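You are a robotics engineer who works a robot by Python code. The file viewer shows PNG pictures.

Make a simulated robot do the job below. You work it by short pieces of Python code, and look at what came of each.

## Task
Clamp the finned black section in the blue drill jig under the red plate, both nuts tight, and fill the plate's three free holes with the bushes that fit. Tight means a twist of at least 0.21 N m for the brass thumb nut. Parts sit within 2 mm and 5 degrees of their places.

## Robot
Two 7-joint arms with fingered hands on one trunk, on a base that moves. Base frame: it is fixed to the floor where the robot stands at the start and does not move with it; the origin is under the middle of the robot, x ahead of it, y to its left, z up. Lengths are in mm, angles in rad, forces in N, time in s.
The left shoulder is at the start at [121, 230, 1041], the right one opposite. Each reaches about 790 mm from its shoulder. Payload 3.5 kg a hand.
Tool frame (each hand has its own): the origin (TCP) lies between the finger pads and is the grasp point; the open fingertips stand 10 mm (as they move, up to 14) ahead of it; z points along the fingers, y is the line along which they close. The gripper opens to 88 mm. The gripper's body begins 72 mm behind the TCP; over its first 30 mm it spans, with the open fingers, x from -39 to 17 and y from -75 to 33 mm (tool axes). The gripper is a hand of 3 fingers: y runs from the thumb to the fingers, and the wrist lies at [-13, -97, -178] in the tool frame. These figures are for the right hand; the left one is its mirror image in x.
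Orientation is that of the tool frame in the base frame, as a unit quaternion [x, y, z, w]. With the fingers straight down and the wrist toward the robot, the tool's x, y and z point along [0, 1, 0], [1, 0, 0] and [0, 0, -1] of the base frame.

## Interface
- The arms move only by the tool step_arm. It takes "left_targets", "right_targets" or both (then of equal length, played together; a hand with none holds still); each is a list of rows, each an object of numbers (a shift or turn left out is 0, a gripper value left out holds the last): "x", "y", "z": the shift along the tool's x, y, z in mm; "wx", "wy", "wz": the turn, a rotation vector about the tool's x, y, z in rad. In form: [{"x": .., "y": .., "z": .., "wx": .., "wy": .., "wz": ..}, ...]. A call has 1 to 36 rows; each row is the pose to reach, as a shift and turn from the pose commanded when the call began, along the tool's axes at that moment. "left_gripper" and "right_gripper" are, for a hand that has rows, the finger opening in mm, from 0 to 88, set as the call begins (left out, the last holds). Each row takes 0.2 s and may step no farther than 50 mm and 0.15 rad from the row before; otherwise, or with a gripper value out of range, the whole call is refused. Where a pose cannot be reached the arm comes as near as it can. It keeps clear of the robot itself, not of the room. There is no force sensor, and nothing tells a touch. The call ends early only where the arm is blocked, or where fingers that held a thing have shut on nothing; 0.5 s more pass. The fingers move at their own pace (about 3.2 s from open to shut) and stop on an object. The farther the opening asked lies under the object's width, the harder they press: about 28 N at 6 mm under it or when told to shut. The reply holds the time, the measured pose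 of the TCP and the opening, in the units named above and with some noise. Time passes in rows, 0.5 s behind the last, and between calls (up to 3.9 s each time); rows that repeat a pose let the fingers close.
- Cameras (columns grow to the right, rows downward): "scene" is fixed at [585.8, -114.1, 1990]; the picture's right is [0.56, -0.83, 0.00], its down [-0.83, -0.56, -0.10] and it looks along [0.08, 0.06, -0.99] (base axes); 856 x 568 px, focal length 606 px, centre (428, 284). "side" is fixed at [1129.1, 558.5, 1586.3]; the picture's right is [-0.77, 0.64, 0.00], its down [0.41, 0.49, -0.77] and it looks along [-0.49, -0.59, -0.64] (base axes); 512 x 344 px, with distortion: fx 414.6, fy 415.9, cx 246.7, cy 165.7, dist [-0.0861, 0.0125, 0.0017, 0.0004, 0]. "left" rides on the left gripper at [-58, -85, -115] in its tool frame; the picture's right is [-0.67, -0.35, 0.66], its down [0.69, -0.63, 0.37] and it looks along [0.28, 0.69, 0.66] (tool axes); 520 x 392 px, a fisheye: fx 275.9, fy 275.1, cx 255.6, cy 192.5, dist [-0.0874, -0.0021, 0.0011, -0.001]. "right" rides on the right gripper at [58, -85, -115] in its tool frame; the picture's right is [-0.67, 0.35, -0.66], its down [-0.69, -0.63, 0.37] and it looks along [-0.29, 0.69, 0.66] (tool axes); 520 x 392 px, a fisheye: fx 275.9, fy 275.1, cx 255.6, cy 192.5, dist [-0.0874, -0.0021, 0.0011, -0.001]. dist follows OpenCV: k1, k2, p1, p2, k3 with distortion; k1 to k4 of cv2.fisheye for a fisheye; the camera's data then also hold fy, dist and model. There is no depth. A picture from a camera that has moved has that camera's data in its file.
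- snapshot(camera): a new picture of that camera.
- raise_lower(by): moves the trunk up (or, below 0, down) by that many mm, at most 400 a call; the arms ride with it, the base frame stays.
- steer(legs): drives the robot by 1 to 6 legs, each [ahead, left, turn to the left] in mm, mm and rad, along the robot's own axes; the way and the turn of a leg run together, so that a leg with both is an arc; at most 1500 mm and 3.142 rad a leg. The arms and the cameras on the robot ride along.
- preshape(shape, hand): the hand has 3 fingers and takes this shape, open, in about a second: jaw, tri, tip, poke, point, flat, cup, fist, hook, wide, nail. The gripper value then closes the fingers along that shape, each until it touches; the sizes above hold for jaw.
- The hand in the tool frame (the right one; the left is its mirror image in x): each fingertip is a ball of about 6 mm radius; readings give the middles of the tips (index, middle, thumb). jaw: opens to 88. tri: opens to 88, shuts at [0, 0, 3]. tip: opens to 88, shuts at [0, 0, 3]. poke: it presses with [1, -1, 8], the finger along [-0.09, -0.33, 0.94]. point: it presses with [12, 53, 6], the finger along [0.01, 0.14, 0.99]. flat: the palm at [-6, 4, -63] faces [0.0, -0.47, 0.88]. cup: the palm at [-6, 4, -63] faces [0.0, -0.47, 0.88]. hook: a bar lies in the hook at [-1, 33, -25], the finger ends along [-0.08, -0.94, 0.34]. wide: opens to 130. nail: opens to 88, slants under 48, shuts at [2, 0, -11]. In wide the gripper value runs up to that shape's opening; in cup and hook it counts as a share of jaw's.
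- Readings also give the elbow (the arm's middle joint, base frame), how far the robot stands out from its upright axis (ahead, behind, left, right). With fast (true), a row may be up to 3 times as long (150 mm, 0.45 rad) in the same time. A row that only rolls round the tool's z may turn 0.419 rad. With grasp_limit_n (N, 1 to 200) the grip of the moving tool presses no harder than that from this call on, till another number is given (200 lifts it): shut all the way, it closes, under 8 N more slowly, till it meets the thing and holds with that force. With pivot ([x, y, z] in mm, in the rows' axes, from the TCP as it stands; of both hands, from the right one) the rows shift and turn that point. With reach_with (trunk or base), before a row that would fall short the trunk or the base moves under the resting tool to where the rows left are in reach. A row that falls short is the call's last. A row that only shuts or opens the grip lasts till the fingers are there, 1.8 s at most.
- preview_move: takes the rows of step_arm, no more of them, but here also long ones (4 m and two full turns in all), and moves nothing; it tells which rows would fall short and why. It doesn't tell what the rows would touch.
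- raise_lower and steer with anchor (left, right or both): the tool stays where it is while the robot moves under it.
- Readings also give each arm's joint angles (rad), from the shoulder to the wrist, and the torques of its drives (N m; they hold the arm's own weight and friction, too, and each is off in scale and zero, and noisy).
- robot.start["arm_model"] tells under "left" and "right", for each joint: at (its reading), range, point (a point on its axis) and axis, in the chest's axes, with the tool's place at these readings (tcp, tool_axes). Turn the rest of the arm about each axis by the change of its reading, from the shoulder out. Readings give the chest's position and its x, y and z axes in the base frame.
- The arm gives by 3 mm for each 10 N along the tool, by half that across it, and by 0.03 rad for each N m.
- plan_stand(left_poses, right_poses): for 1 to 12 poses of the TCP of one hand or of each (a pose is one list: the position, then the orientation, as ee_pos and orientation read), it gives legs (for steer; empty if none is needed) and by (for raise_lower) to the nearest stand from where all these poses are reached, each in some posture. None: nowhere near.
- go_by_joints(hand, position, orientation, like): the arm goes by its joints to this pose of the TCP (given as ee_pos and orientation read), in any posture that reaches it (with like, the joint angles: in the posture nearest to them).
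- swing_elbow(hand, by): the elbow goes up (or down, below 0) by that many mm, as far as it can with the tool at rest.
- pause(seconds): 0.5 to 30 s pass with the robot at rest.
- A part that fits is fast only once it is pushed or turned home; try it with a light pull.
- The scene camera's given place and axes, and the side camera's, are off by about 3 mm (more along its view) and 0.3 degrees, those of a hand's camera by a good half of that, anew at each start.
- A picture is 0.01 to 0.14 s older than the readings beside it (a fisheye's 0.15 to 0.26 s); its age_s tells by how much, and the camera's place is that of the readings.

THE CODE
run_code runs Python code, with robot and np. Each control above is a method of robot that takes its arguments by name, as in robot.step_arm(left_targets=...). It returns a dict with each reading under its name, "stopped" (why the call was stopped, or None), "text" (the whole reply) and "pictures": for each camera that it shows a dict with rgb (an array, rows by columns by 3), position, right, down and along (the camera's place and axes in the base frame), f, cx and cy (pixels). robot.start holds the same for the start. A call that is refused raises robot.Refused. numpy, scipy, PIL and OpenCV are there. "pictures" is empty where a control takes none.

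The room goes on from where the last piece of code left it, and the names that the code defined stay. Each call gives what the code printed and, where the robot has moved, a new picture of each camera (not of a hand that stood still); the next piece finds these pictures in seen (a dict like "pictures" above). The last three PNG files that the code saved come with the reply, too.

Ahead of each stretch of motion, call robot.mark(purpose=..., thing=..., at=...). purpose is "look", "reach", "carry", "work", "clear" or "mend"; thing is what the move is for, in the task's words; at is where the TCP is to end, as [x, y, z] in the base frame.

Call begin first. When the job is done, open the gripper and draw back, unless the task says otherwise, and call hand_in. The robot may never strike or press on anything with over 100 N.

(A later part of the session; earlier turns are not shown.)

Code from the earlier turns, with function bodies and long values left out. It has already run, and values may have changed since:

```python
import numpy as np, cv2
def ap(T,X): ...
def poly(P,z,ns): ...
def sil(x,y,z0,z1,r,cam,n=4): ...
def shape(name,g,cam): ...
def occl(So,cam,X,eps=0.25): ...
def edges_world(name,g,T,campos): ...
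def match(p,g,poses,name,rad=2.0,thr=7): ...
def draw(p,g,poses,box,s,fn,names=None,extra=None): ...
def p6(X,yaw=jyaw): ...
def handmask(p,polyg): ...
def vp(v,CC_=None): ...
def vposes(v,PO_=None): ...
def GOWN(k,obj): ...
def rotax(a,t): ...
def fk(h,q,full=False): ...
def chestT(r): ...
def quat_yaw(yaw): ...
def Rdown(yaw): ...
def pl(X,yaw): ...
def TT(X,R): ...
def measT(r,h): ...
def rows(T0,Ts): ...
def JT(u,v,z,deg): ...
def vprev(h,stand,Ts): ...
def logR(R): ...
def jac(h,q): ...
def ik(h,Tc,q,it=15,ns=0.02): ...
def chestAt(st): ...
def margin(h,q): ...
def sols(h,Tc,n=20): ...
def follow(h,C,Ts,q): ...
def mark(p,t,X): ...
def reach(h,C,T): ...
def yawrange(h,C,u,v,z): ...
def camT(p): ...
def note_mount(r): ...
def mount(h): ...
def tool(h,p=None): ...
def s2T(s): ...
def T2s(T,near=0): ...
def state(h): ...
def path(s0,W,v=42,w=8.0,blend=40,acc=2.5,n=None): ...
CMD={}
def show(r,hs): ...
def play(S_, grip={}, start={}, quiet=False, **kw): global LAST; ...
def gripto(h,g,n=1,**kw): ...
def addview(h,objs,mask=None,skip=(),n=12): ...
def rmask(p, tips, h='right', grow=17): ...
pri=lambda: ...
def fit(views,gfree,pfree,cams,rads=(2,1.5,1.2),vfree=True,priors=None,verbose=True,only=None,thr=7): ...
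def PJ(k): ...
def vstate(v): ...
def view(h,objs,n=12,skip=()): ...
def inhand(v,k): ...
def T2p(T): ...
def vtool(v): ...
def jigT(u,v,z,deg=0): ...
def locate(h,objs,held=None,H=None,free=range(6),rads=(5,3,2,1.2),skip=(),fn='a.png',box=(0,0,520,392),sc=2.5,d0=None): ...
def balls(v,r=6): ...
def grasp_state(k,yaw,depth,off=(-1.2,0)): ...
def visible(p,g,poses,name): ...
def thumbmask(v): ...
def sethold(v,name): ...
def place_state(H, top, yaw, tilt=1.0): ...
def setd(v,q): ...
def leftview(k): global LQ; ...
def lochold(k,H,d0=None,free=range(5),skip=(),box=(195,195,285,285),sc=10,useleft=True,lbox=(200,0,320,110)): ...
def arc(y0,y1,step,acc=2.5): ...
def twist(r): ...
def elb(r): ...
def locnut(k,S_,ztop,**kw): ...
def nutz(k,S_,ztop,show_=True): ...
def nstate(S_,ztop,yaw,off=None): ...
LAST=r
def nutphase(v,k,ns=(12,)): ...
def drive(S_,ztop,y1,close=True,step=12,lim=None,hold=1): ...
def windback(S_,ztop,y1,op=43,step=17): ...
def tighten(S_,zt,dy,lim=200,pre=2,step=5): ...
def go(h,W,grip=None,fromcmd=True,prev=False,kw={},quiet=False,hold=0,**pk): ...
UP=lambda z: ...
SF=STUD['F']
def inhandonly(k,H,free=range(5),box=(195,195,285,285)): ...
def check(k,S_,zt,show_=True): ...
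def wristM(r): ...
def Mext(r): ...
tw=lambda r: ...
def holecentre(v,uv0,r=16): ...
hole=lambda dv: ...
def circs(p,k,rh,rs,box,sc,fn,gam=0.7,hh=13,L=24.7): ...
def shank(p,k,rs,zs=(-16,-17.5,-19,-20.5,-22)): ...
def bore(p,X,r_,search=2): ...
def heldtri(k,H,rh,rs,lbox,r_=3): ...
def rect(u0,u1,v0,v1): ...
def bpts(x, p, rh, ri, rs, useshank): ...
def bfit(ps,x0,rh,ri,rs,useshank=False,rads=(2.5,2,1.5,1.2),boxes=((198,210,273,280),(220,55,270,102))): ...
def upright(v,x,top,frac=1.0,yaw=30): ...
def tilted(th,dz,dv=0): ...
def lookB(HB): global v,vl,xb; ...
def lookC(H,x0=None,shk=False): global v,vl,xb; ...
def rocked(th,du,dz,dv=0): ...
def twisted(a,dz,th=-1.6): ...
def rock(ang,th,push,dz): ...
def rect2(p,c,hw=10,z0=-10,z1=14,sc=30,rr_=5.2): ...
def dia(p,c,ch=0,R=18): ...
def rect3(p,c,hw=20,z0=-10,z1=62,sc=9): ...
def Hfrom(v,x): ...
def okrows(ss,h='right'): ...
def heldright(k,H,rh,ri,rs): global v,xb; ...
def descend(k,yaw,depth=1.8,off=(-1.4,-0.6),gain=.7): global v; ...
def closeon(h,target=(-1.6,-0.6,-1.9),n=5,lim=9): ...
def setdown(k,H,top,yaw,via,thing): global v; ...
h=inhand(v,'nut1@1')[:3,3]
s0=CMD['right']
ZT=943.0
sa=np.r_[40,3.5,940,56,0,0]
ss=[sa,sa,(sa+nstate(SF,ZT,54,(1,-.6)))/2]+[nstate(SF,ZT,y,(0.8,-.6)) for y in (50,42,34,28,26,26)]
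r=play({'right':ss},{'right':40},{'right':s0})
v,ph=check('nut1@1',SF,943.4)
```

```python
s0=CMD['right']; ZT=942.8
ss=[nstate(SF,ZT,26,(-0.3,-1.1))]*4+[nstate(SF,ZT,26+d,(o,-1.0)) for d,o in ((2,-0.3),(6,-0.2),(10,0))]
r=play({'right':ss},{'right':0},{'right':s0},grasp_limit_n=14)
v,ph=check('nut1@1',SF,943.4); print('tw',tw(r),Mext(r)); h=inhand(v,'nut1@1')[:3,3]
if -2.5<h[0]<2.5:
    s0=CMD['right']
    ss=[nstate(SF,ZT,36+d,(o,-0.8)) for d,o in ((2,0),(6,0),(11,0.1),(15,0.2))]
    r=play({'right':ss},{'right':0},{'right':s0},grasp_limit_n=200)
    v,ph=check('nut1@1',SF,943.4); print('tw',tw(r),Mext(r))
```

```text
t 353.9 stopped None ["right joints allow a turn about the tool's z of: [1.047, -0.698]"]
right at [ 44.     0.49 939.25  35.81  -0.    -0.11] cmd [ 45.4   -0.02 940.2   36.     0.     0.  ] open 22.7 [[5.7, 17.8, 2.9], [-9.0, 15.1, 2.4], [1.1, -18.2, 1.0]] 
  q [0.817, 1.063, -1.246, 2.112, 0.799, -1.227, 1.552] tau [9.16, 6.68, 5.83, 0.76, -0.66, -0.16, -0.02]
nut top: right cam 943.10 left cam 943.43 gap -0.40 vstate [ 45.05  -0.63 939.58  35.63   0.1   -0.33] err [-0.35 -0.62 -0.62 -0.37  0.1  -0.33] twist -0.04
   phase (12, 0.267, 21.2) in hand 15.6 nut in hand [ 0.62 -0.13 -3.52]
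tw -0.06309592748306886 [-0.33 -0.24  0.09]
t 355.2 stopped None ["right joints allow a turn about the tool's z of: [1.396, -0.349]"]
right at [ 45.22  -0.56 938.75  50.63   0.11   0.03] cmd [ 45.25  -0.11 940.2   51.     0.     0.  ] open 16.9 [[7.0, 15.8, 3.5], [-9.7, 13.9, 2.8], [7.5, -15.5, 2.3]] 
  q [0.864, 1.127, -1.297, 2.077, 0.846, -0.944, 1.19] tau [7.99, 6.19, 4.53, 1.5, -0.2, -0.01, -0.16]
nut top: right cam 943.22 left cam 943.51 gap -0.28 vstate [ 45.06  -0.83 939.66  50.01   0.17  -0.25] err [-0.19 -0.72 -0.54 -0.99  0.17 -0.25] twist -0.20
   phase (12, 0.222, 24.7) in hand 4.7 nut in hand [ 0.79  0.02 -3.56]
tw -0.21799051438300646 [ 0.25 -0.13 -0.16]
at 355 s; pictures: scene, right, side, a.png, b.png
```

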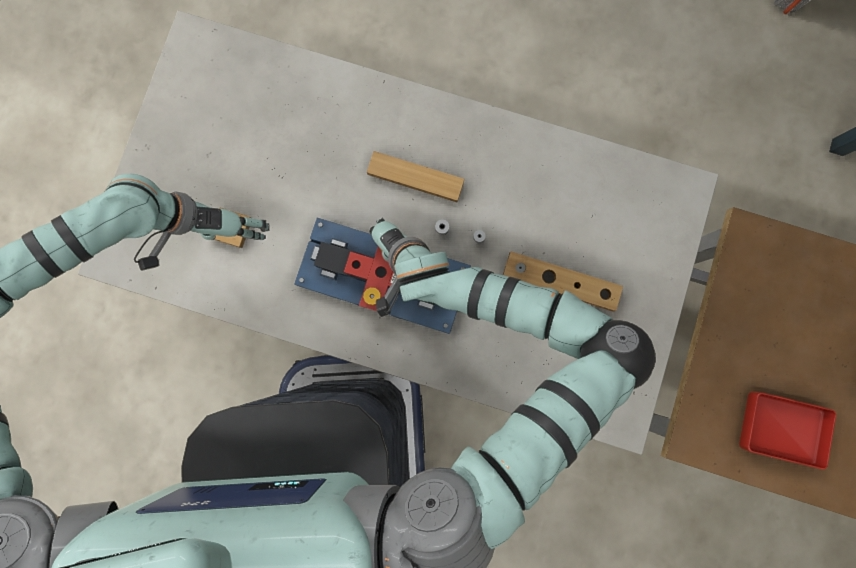

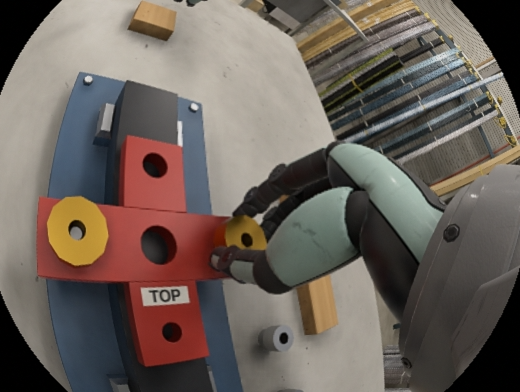

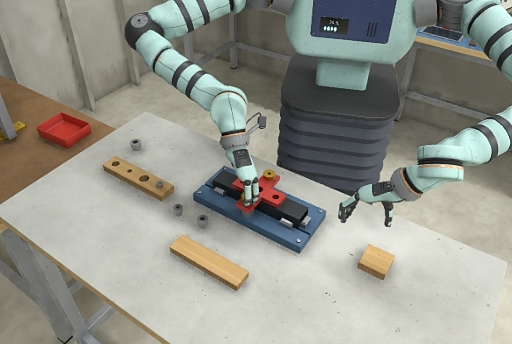

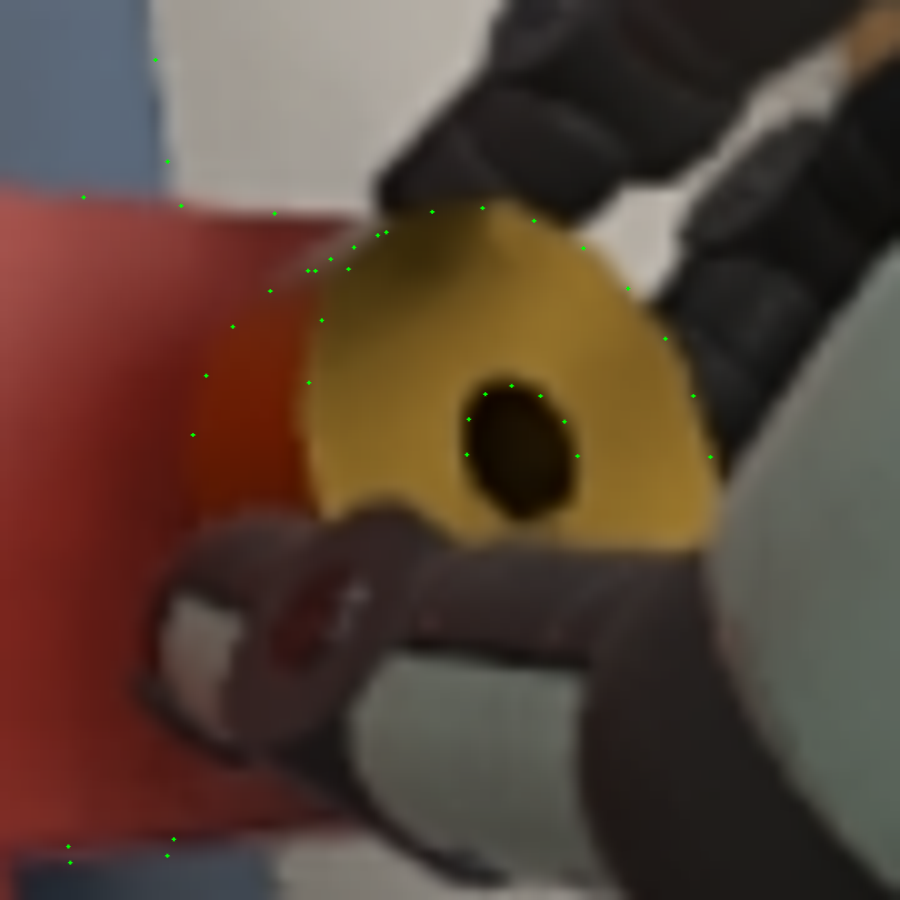

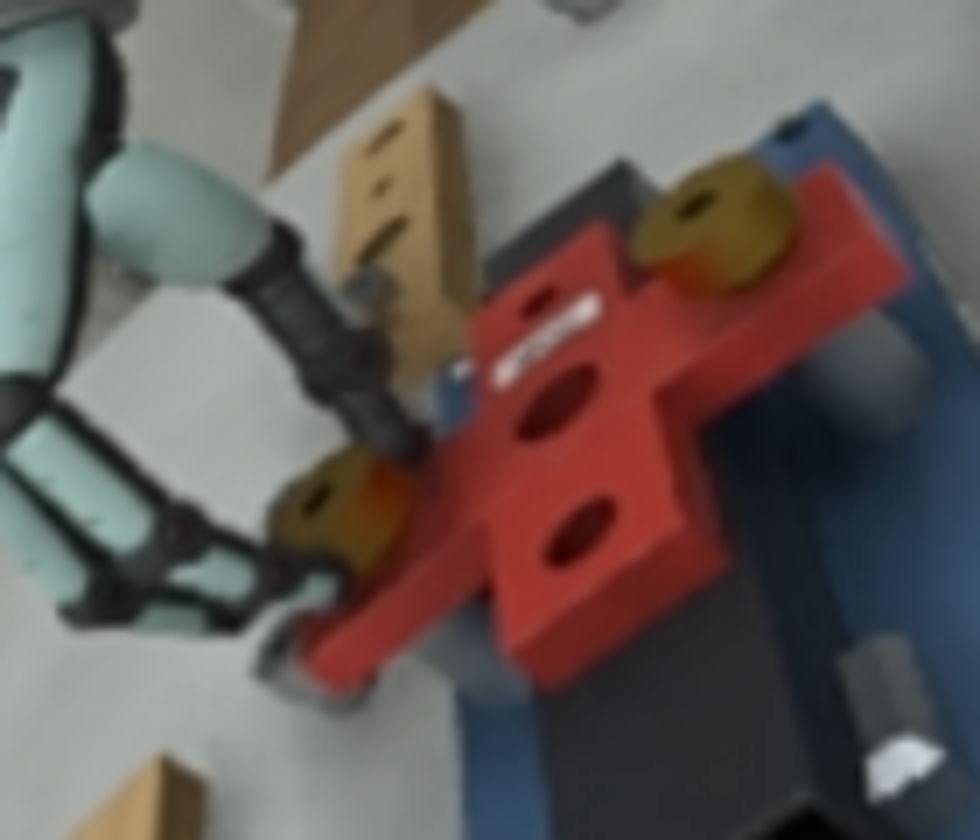

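```python
s0=CMD['right']; ZT=943.2
ss=[nstate(SF,ZT,51+d,(o,-0.8)) for d,o in ((4,0.4),(10,0.6),(14,0.8))]
r=play({'right':ss},{},{'right':s0})
v,ph=check('nut1@1',SF,943.4); print('tw',tw(r),Mext(r))
```

```text
t 356.2 stopped None ["right joints allow a turn about the tool's z of: [1.571, -0.175]"]
right at [ 41.98  -0.11 939.97  64.44   0.28   0.15] cmd [ 45.66  -0.22 940.6   65.     0.     0.  ] open 17.9 [[2.5, 16.0, 3.1], [-10.8, 14.8, 2.7], [7.5, -15.5, 2.3]] 
  q [0.951, 1.159, -1.393, 2.014, 0.99, -0.703, 0.796] tau [10.83, 7.58, 5.96, -0.72, -0.67, -0.27, -0.4]
nut top: right cam 943.47 left cam 943.53 gap -0.04 vstate [ 43.75   0.97 939.49  63.14   0.37  -0.13] err [-1.91  1.19 -1.11 -1.86  0.37 -0.13] twist -0.40
   phase (12, 0.241, 24.1) in hand 21.0 nut in hand [-1.02 -0.87 -3.98]
tw -0.4289192968828109 [ 0.07 -0.63 -0.09]
at 356 s; pictures: scene, right, side, a.png, b.png
```

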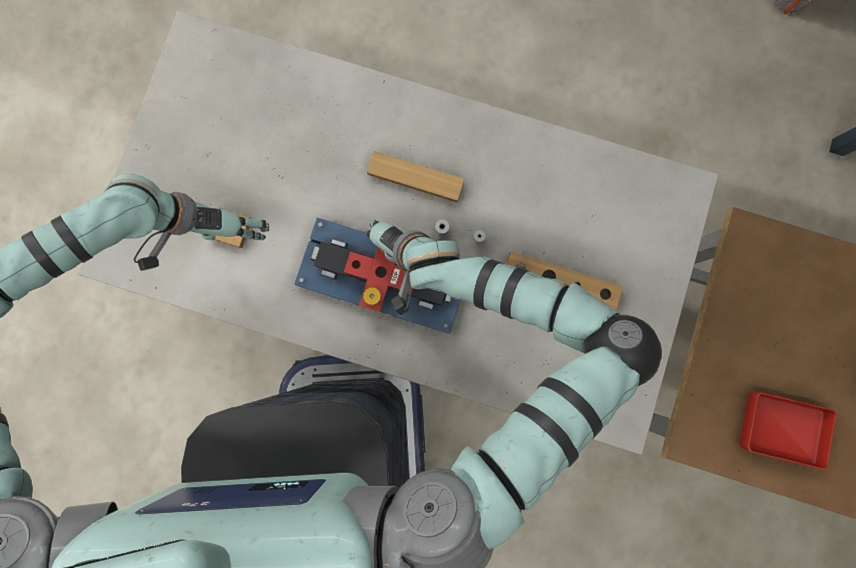

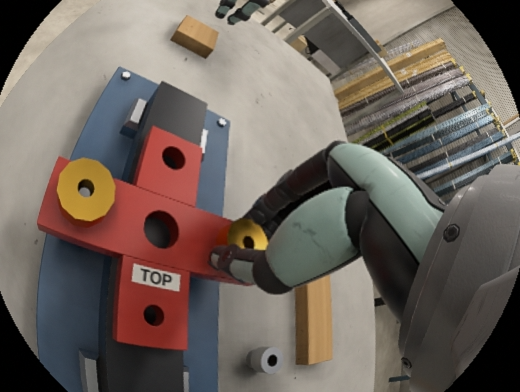

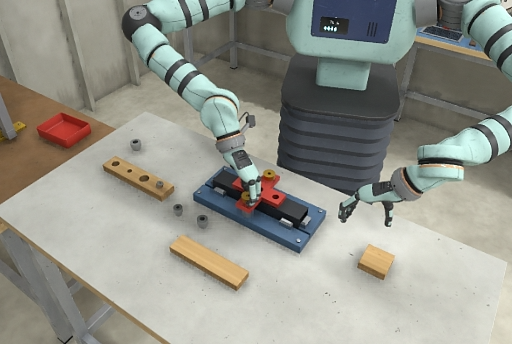

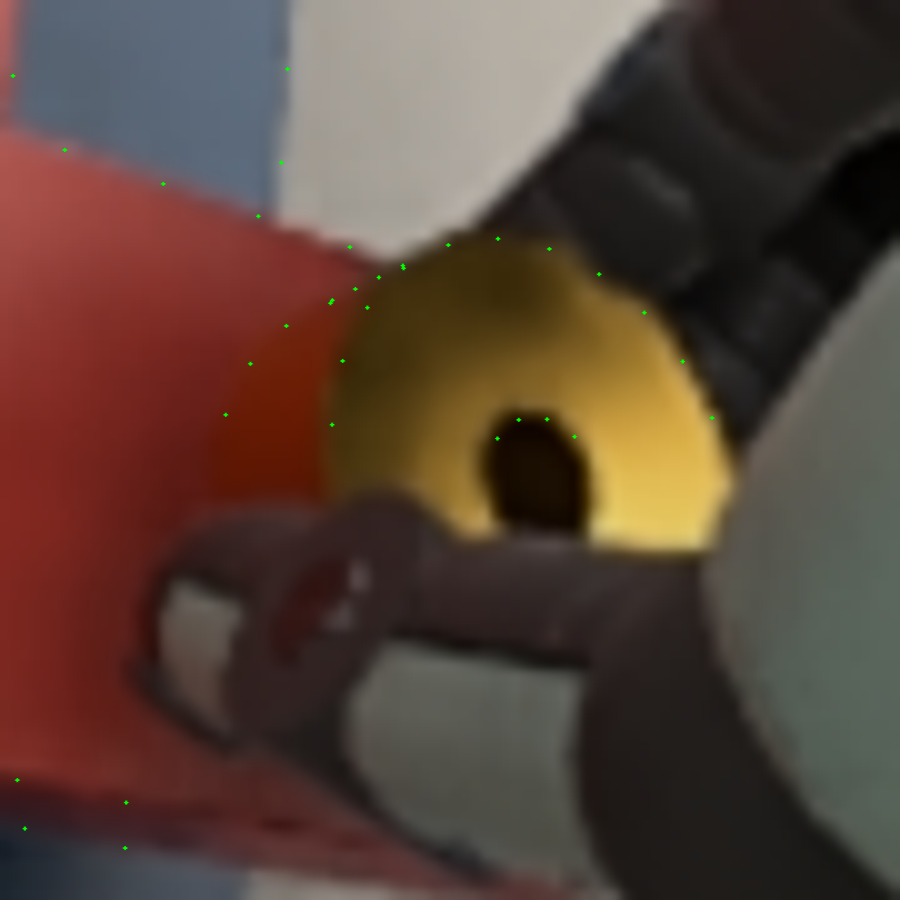

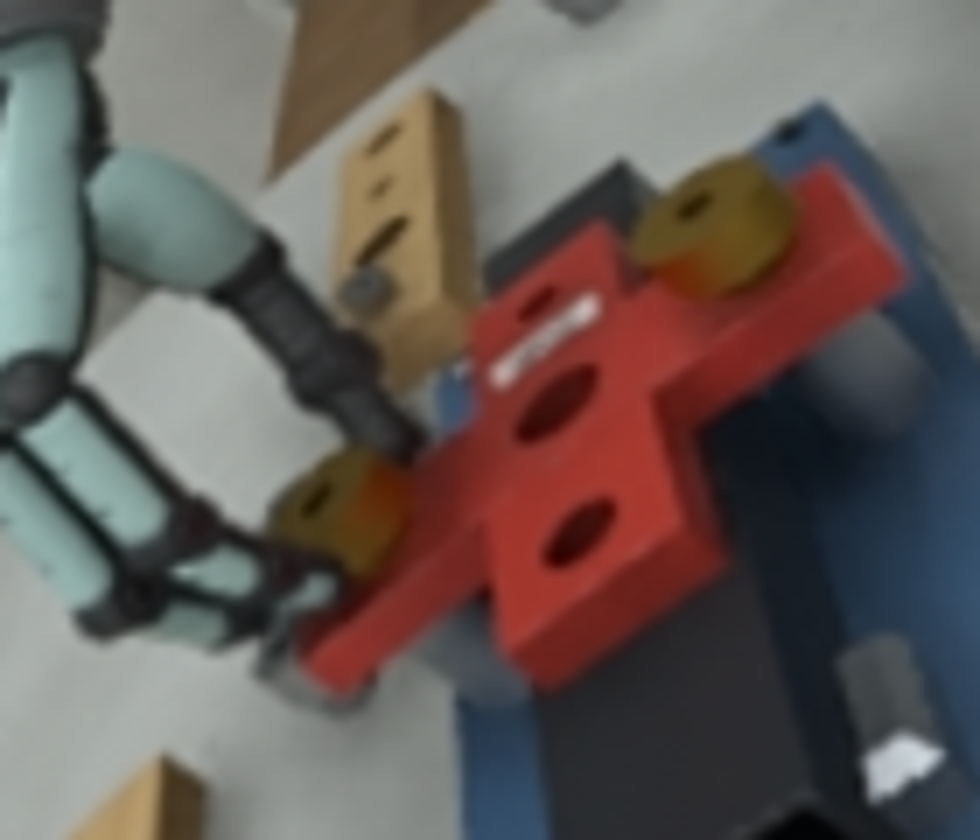

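```python
s0=CMD['right']; ZT=943.4
ss=[nstate(SF,ZT,65+d,(o,-0.8)) for d,o in ((4,1.4),(10,2.2),(14,2.6))]
if okrows(ss):
    r=play({'right':ss},{},{'right':s0})
    v,ph=check('nut1@1',SF,943.4); print('tw',tw(r),Mext(r))
```

```text
every row is in reach
t 357.3 stopped None ["right joints allow a turn about the tool's z of: [0.0, 0.0]"]
right at [ 41.46  -1.43 938.8   79.21   0.27   0.15] cmd [ 47.3   -0.31 940.8   79.     0.     0.  ] open 16.4 [[12.0, 7.4, 0.4], [-7.3, 17.2, 2.7], [-8.4, -15.8, 1.5]] 
  q [1.112, 1.161, -1.583, 1.916, 1.351, -0.48, 0.215] tau [12.44, 6.98, 7.15, -2.16, -0.86, 0.59, -0.13]
nut top: right cam 943.32 left cam 943.57 gap -0.18 vstate [ 39.42   1.15 939.51  77.95   0.39   0.15] err [-7.88  1.47 -1.29 -1.05  0.39  0.15] twist 0.06
   phase (12, 0.156, 11.2) in hand 23.3 nut in hand [-5.16 -0.36 -3.83]
tw 0.010034538938111449 [-0.75 -1.4   0.83]
at 357 s; pictures: scene, right, side, a.png, b.png
```

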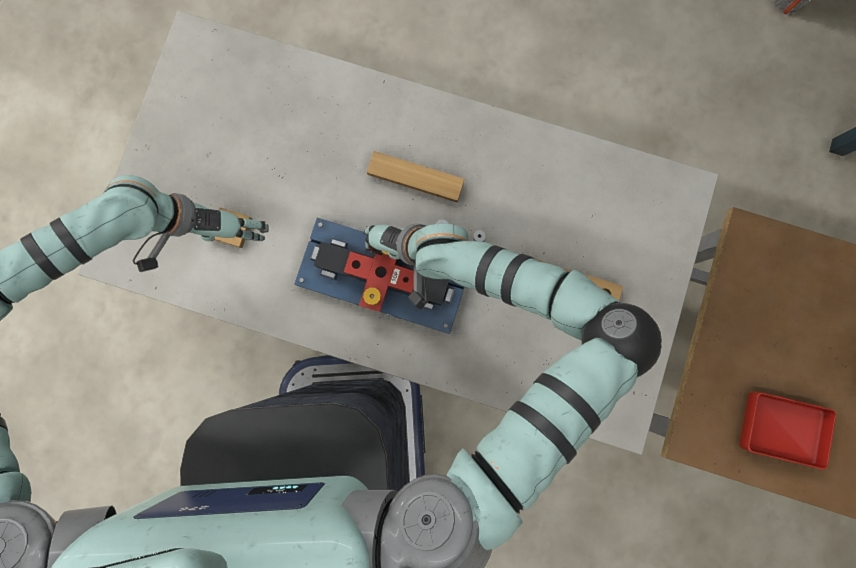

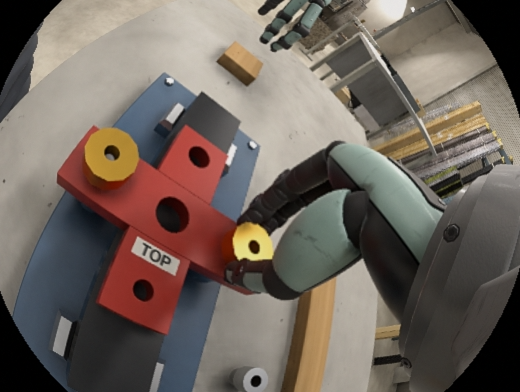

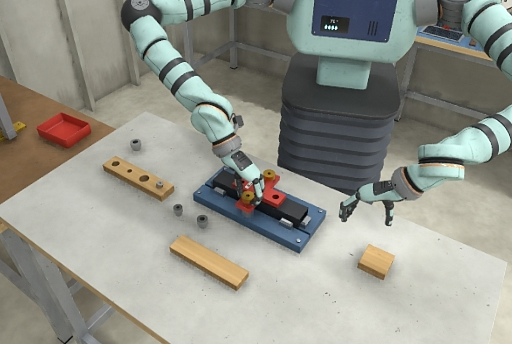

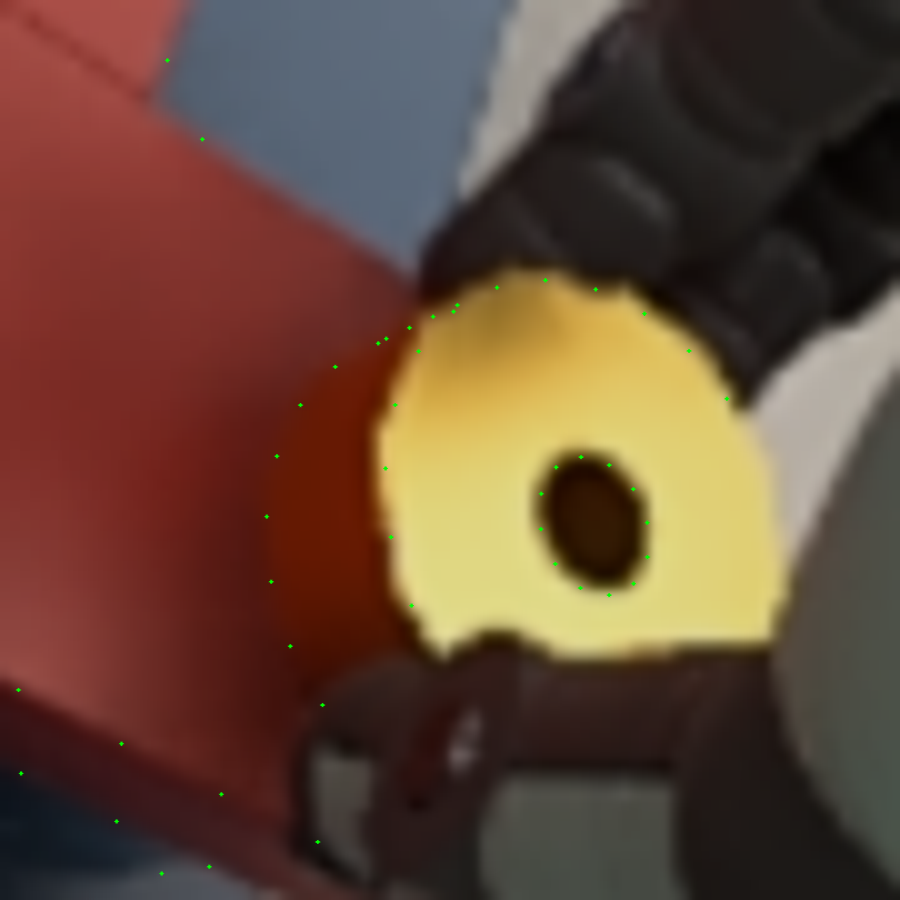

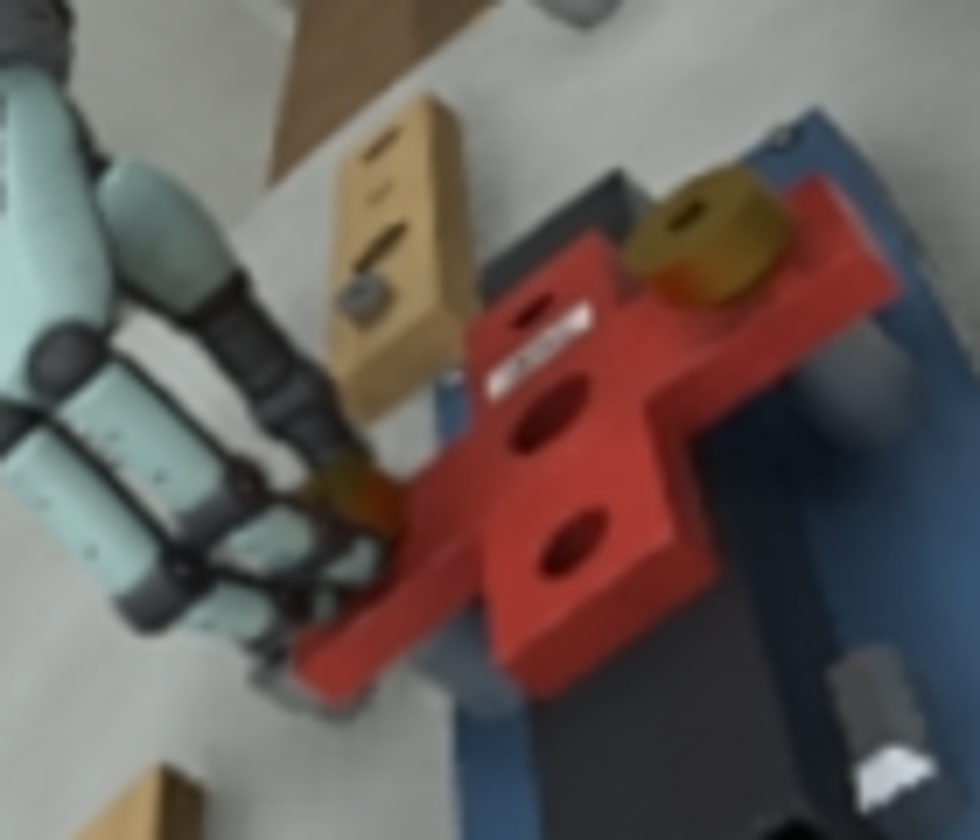

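```python
s0=CMD['right']; ZT=944.6
ss=[nstate(SF,943.2,78,(-3,-.6)),nstate(SF,943.4,78,(-3.5,-.6)),nstate(SF,943.8,76,(-2.5,-.6)),nstate(SF,ZT,70,(-1,-1)),nstate(SF,ZT,63,(0,-2)),nstate(SF,ZT,57,(0,-3)),nstate(SF,ZT,55,(0,-4))]
r=play({'right':ss},{'right':46},{'right':s0})
def spin(S_,ztop,revs,R=16.5,n=10,ratio=1.25,yaw=None):
    # the thumb rolls round the nut; revs>0: anticlockwise (off)
    s0=CMD['right']; yaw=s0[3] if yaw is None else yaw; th=np.array([0,-(LAST['right_opening']/2+6.5)])
    ey=np.array([np.cos(np.radians(yaw)),np.sin(np.radians(yaw))]); ex=np.array([-ey[1],ey[0]])
    N=int(round(abs(revs)*n)); sg=np.sign(revs); out=[]
    for i in range(N+2):
        a=np.radians(yaw+180)+sg*2*np.pi*i/n; Ri=R+(3 if i==0 else 7 if i==N+1 else 0)
        tip=S_[:2]+Ri*np.array([np.cos(a),np.sin(a)])
        out.append(np.r_[tip-th[0]*ex-th[1]*ey,max(ztop+sg*1.25*ratio*i/n,943.5)-1.8,yaw,0,0])
    return play({'right':out},{},{'right':s0})
v=nutz('nut1@1',SF,943.6); print(inhand(v,'nut1@1')[:3,3])
r=spin(SF,943.6,0.9); print(Mext(r))
v=nutz('nut1@1',SF,944.8); print(inhand(v,'nut1@1')[:3,3])
```

```text
t 359.3 stopped None ["right joints allow a turn about the tool's z of: [1.396, -0.349]"]
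right at [ 45.3    1.29 940.52  55.19   0.09   0.17] cmd [ 46.89   2.67 942.    55.     0.     0.  ] open 45.4 [[5.5, 29.1, 3.4], [-9.1, 29.4, 2.7], [0.0, -29.7, 2.7]] 
  q [0.899, 1.131, -1.33, 2.051, 0.885, -0.864, 1.072] tau [9.59, 5.41, 5.21, 1.46, -0.13, 0.24, -0.01]
nut top: right cam 943.17 left cam 943.64 gap -0.33 vstate [ 45.6    1.8  940.06  55.02   0.25  -0.06] err [-1.29 -0.87 -1.94  0.02  0.25 -0.06] twist -0.06
[-0.55 -2.53 -3.13]
t 362.7 stopped None ["right joints allow a turn about the tool's z of: [1.396, -0.349]"]
right at [ 46.02   4.42 943.04  55.29   0.01   0.13] cmd [ 47.86   4.07 943.36  55.     0.     0.  ] open 45.4 [[5.5, 29.1, 3.4], [-9.1, 29.4, 2.7], [-0.6, -30.4, 1.7]] 
  q [0.923, 1.133, -1.342, 2.054, 0.895, -0.867, 1.08] tau [9.77, 5.28, 5.29, 1.34, -0.16, 0.21, 0.07]
[0.01 0.   0.02]
nut top: right cam 943.76 left cam 944.04 gap 0.26 vstate [ 46.58   4.22 943.88  55.17   0.25  -0.13] err [-1.28  0.15  0.52  0.17  0.25 -0.13] twist 0.05
[-1.12 -5.1   0.09]
at 363 s; pictures: scene, right, side, a.png, b.png
```

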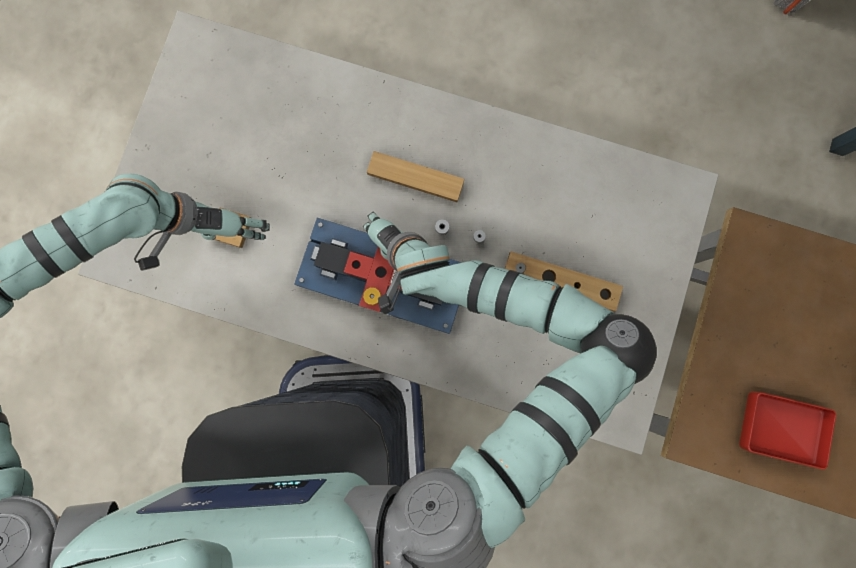

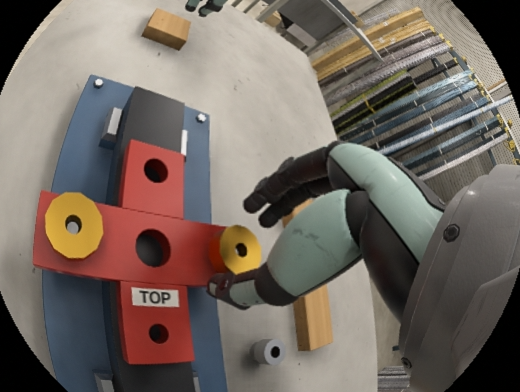

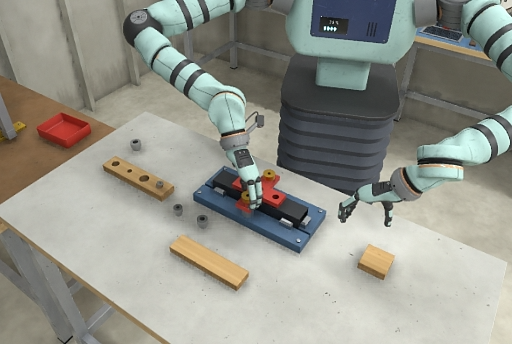

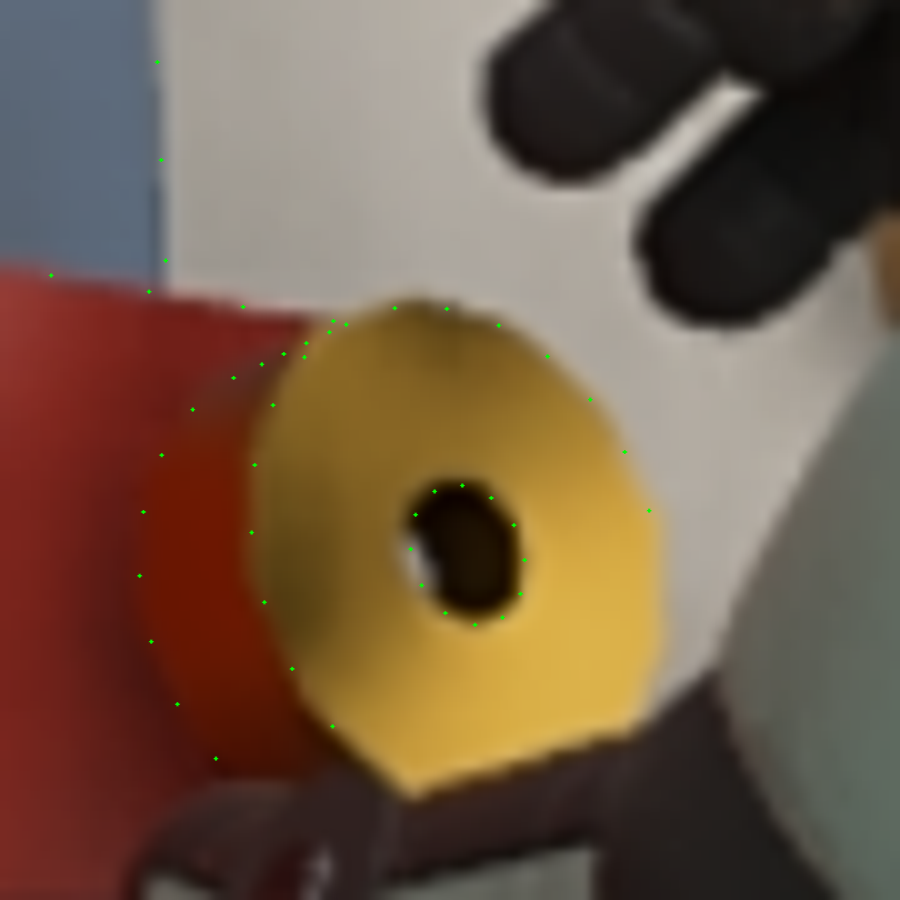

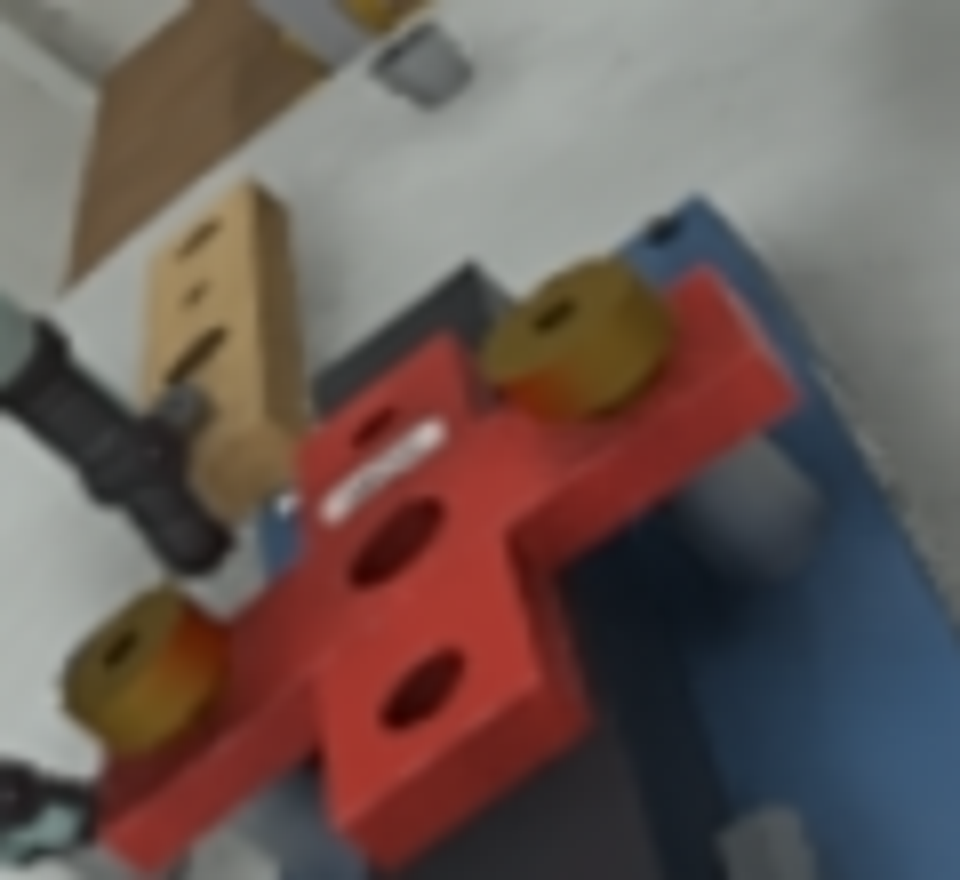

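```python
r=spin(SF,943.6,1.9,R=13.8,ratio=1.1); print(Mext(r))
v=nutz('nut1@1',SF,945.8); print(inhand(v,'nut1@1')[:3,3])
```

```text
t 367.4 stopped None ["right joints allow a turn about the tool's z of: [1.396, -0.349]"]
right at [ 49.26   5.61 943.67  55.28   0.08   0.08] cmd [ 49.41   6.28 944.55  55.     0.     0.  ] open 46.1 [[5.5, 29.1, 3.4], [-9.1, 29.4, 2.7], [-2.0, -30.1, 2.5]] 
  q [0.93, 1.124, -1.349, 2.039, 0.897, -0.859, 1.077] tau [9.86, 5.27, 5.2, 1.15, -0.1, 0.22, 0.0]
[ 0.12  0.06 -0.11]
nut top: right cam 944.72 left cam 945.16 gap 1.22 vstate [ 47.68   9.51 944.09  55.07   0.31  -0.17] err [-1.73  3.23 -0.46  0.07  0.31 -0.17] twist -0.04
[ -3.26 -10.05  -0.7 ]
at 367 s; pictures: scene, side, a.png, b.png
```

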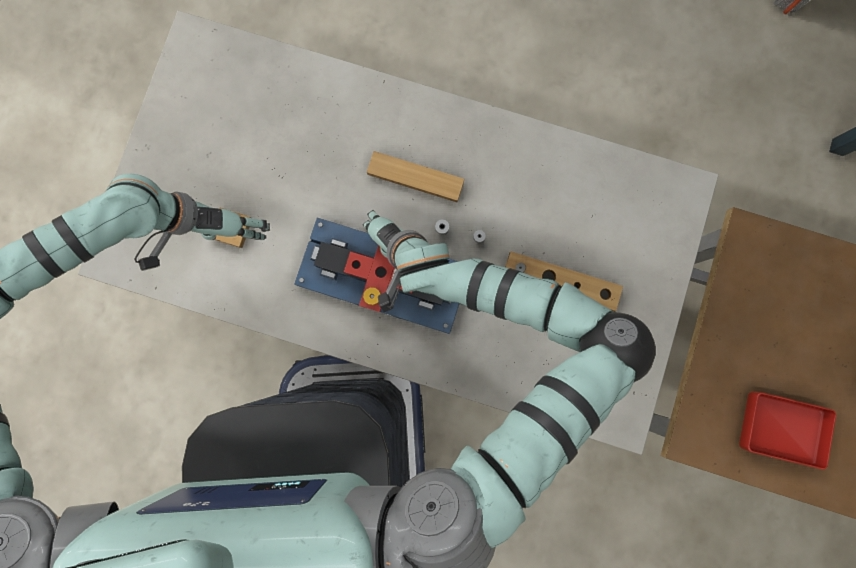

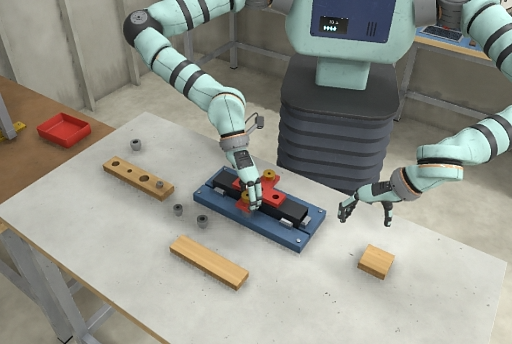

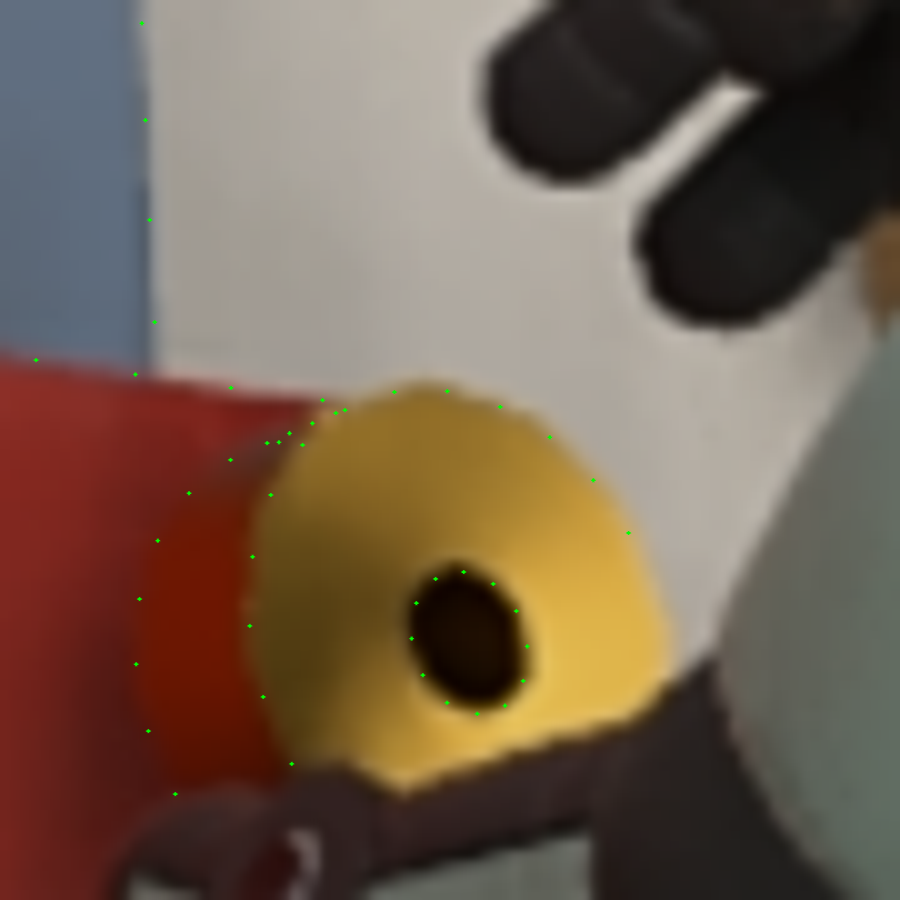

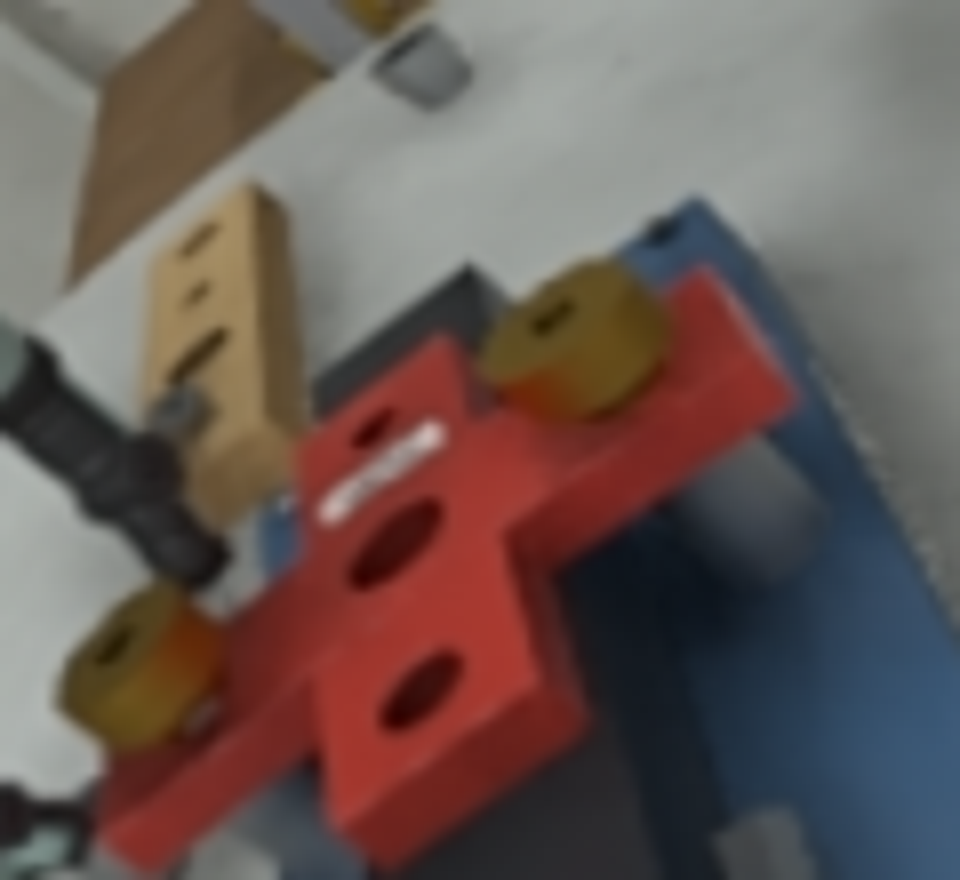

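```python
r=spin(SF,944.9-2.7,1.9,R=14.2,ratio=0.9) if False else None
def spin(S_,ztop,revs,R=14.2,n=10,rate=1.1,depth=4.5):
    s0=CMD['right']; yaw=s0[3]; th=np.array([0,-(LAST['right_opening']/2+6.8)])
    ey=np.array([np.cos(np.radians(yaw)),np.sin(np.radians(yaw))]); ex=np.array([-ey[1],ey[0]])
    N=int(round(abs(revs)*n)); sg=np.sign(revs); out=[]
    for i in range(N+1):
        a=np.radians(yaw+180)+sg*2*np.pi*i/n; Ri=R+(3.5 if i==0 else 9 if i==N else 0)
        tip=S_[:2]+Ri*np.array([np.cos(a),np.sin(a)])
        out.append(np.r_[tip-th[0]*ex-th[1]*ey,max(ztop+sg*rate*i/n,943.8)-depth,yaw,0,0])
    return play({'right':out+[out[-1]]},{},{'right':s0})
r=spin(SF,944.9,2); print(Mext(r))
v=nutz('nut1@1',SF,946.6); print(inhand(v,'nut1@1')[:3,3])
```

```text
t 372.2 stopped None ["right joints allow a turn about the tool's z of: [1.396, -0.349]"]
right at [ 49.43   3.78 942.57  55.28   0.     0.16] cmd [ 48.41   4.84 942.6   55.     0.     0.  ] open 47.5 [[5.5, 29.1, 3.4], [-9.1, 29.4, 2.7], [0.0, -30.9, 3.2]] 
  q [0.927, 1.129, -1.354, 2.039, 0.89, -0.85, 1.075] tau [9.83, 5.28, 5.14, 1.19, -0.1, 0.18, 0.04]
[ 0.13  0.02 -0.03]
nut top: right cam 946.45 left cam 946.77 gap 2.95 vstate [ 49.27   3.7  941.74  55.15   0.32  -0.15] err [ 0.86 -1.14 -0.86  0.15  0.32 -0.15] twist 0.02
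[ 1.38 -6.17 -4.75]
at 372 s; pictures: scene, side, a.png, b.png
```

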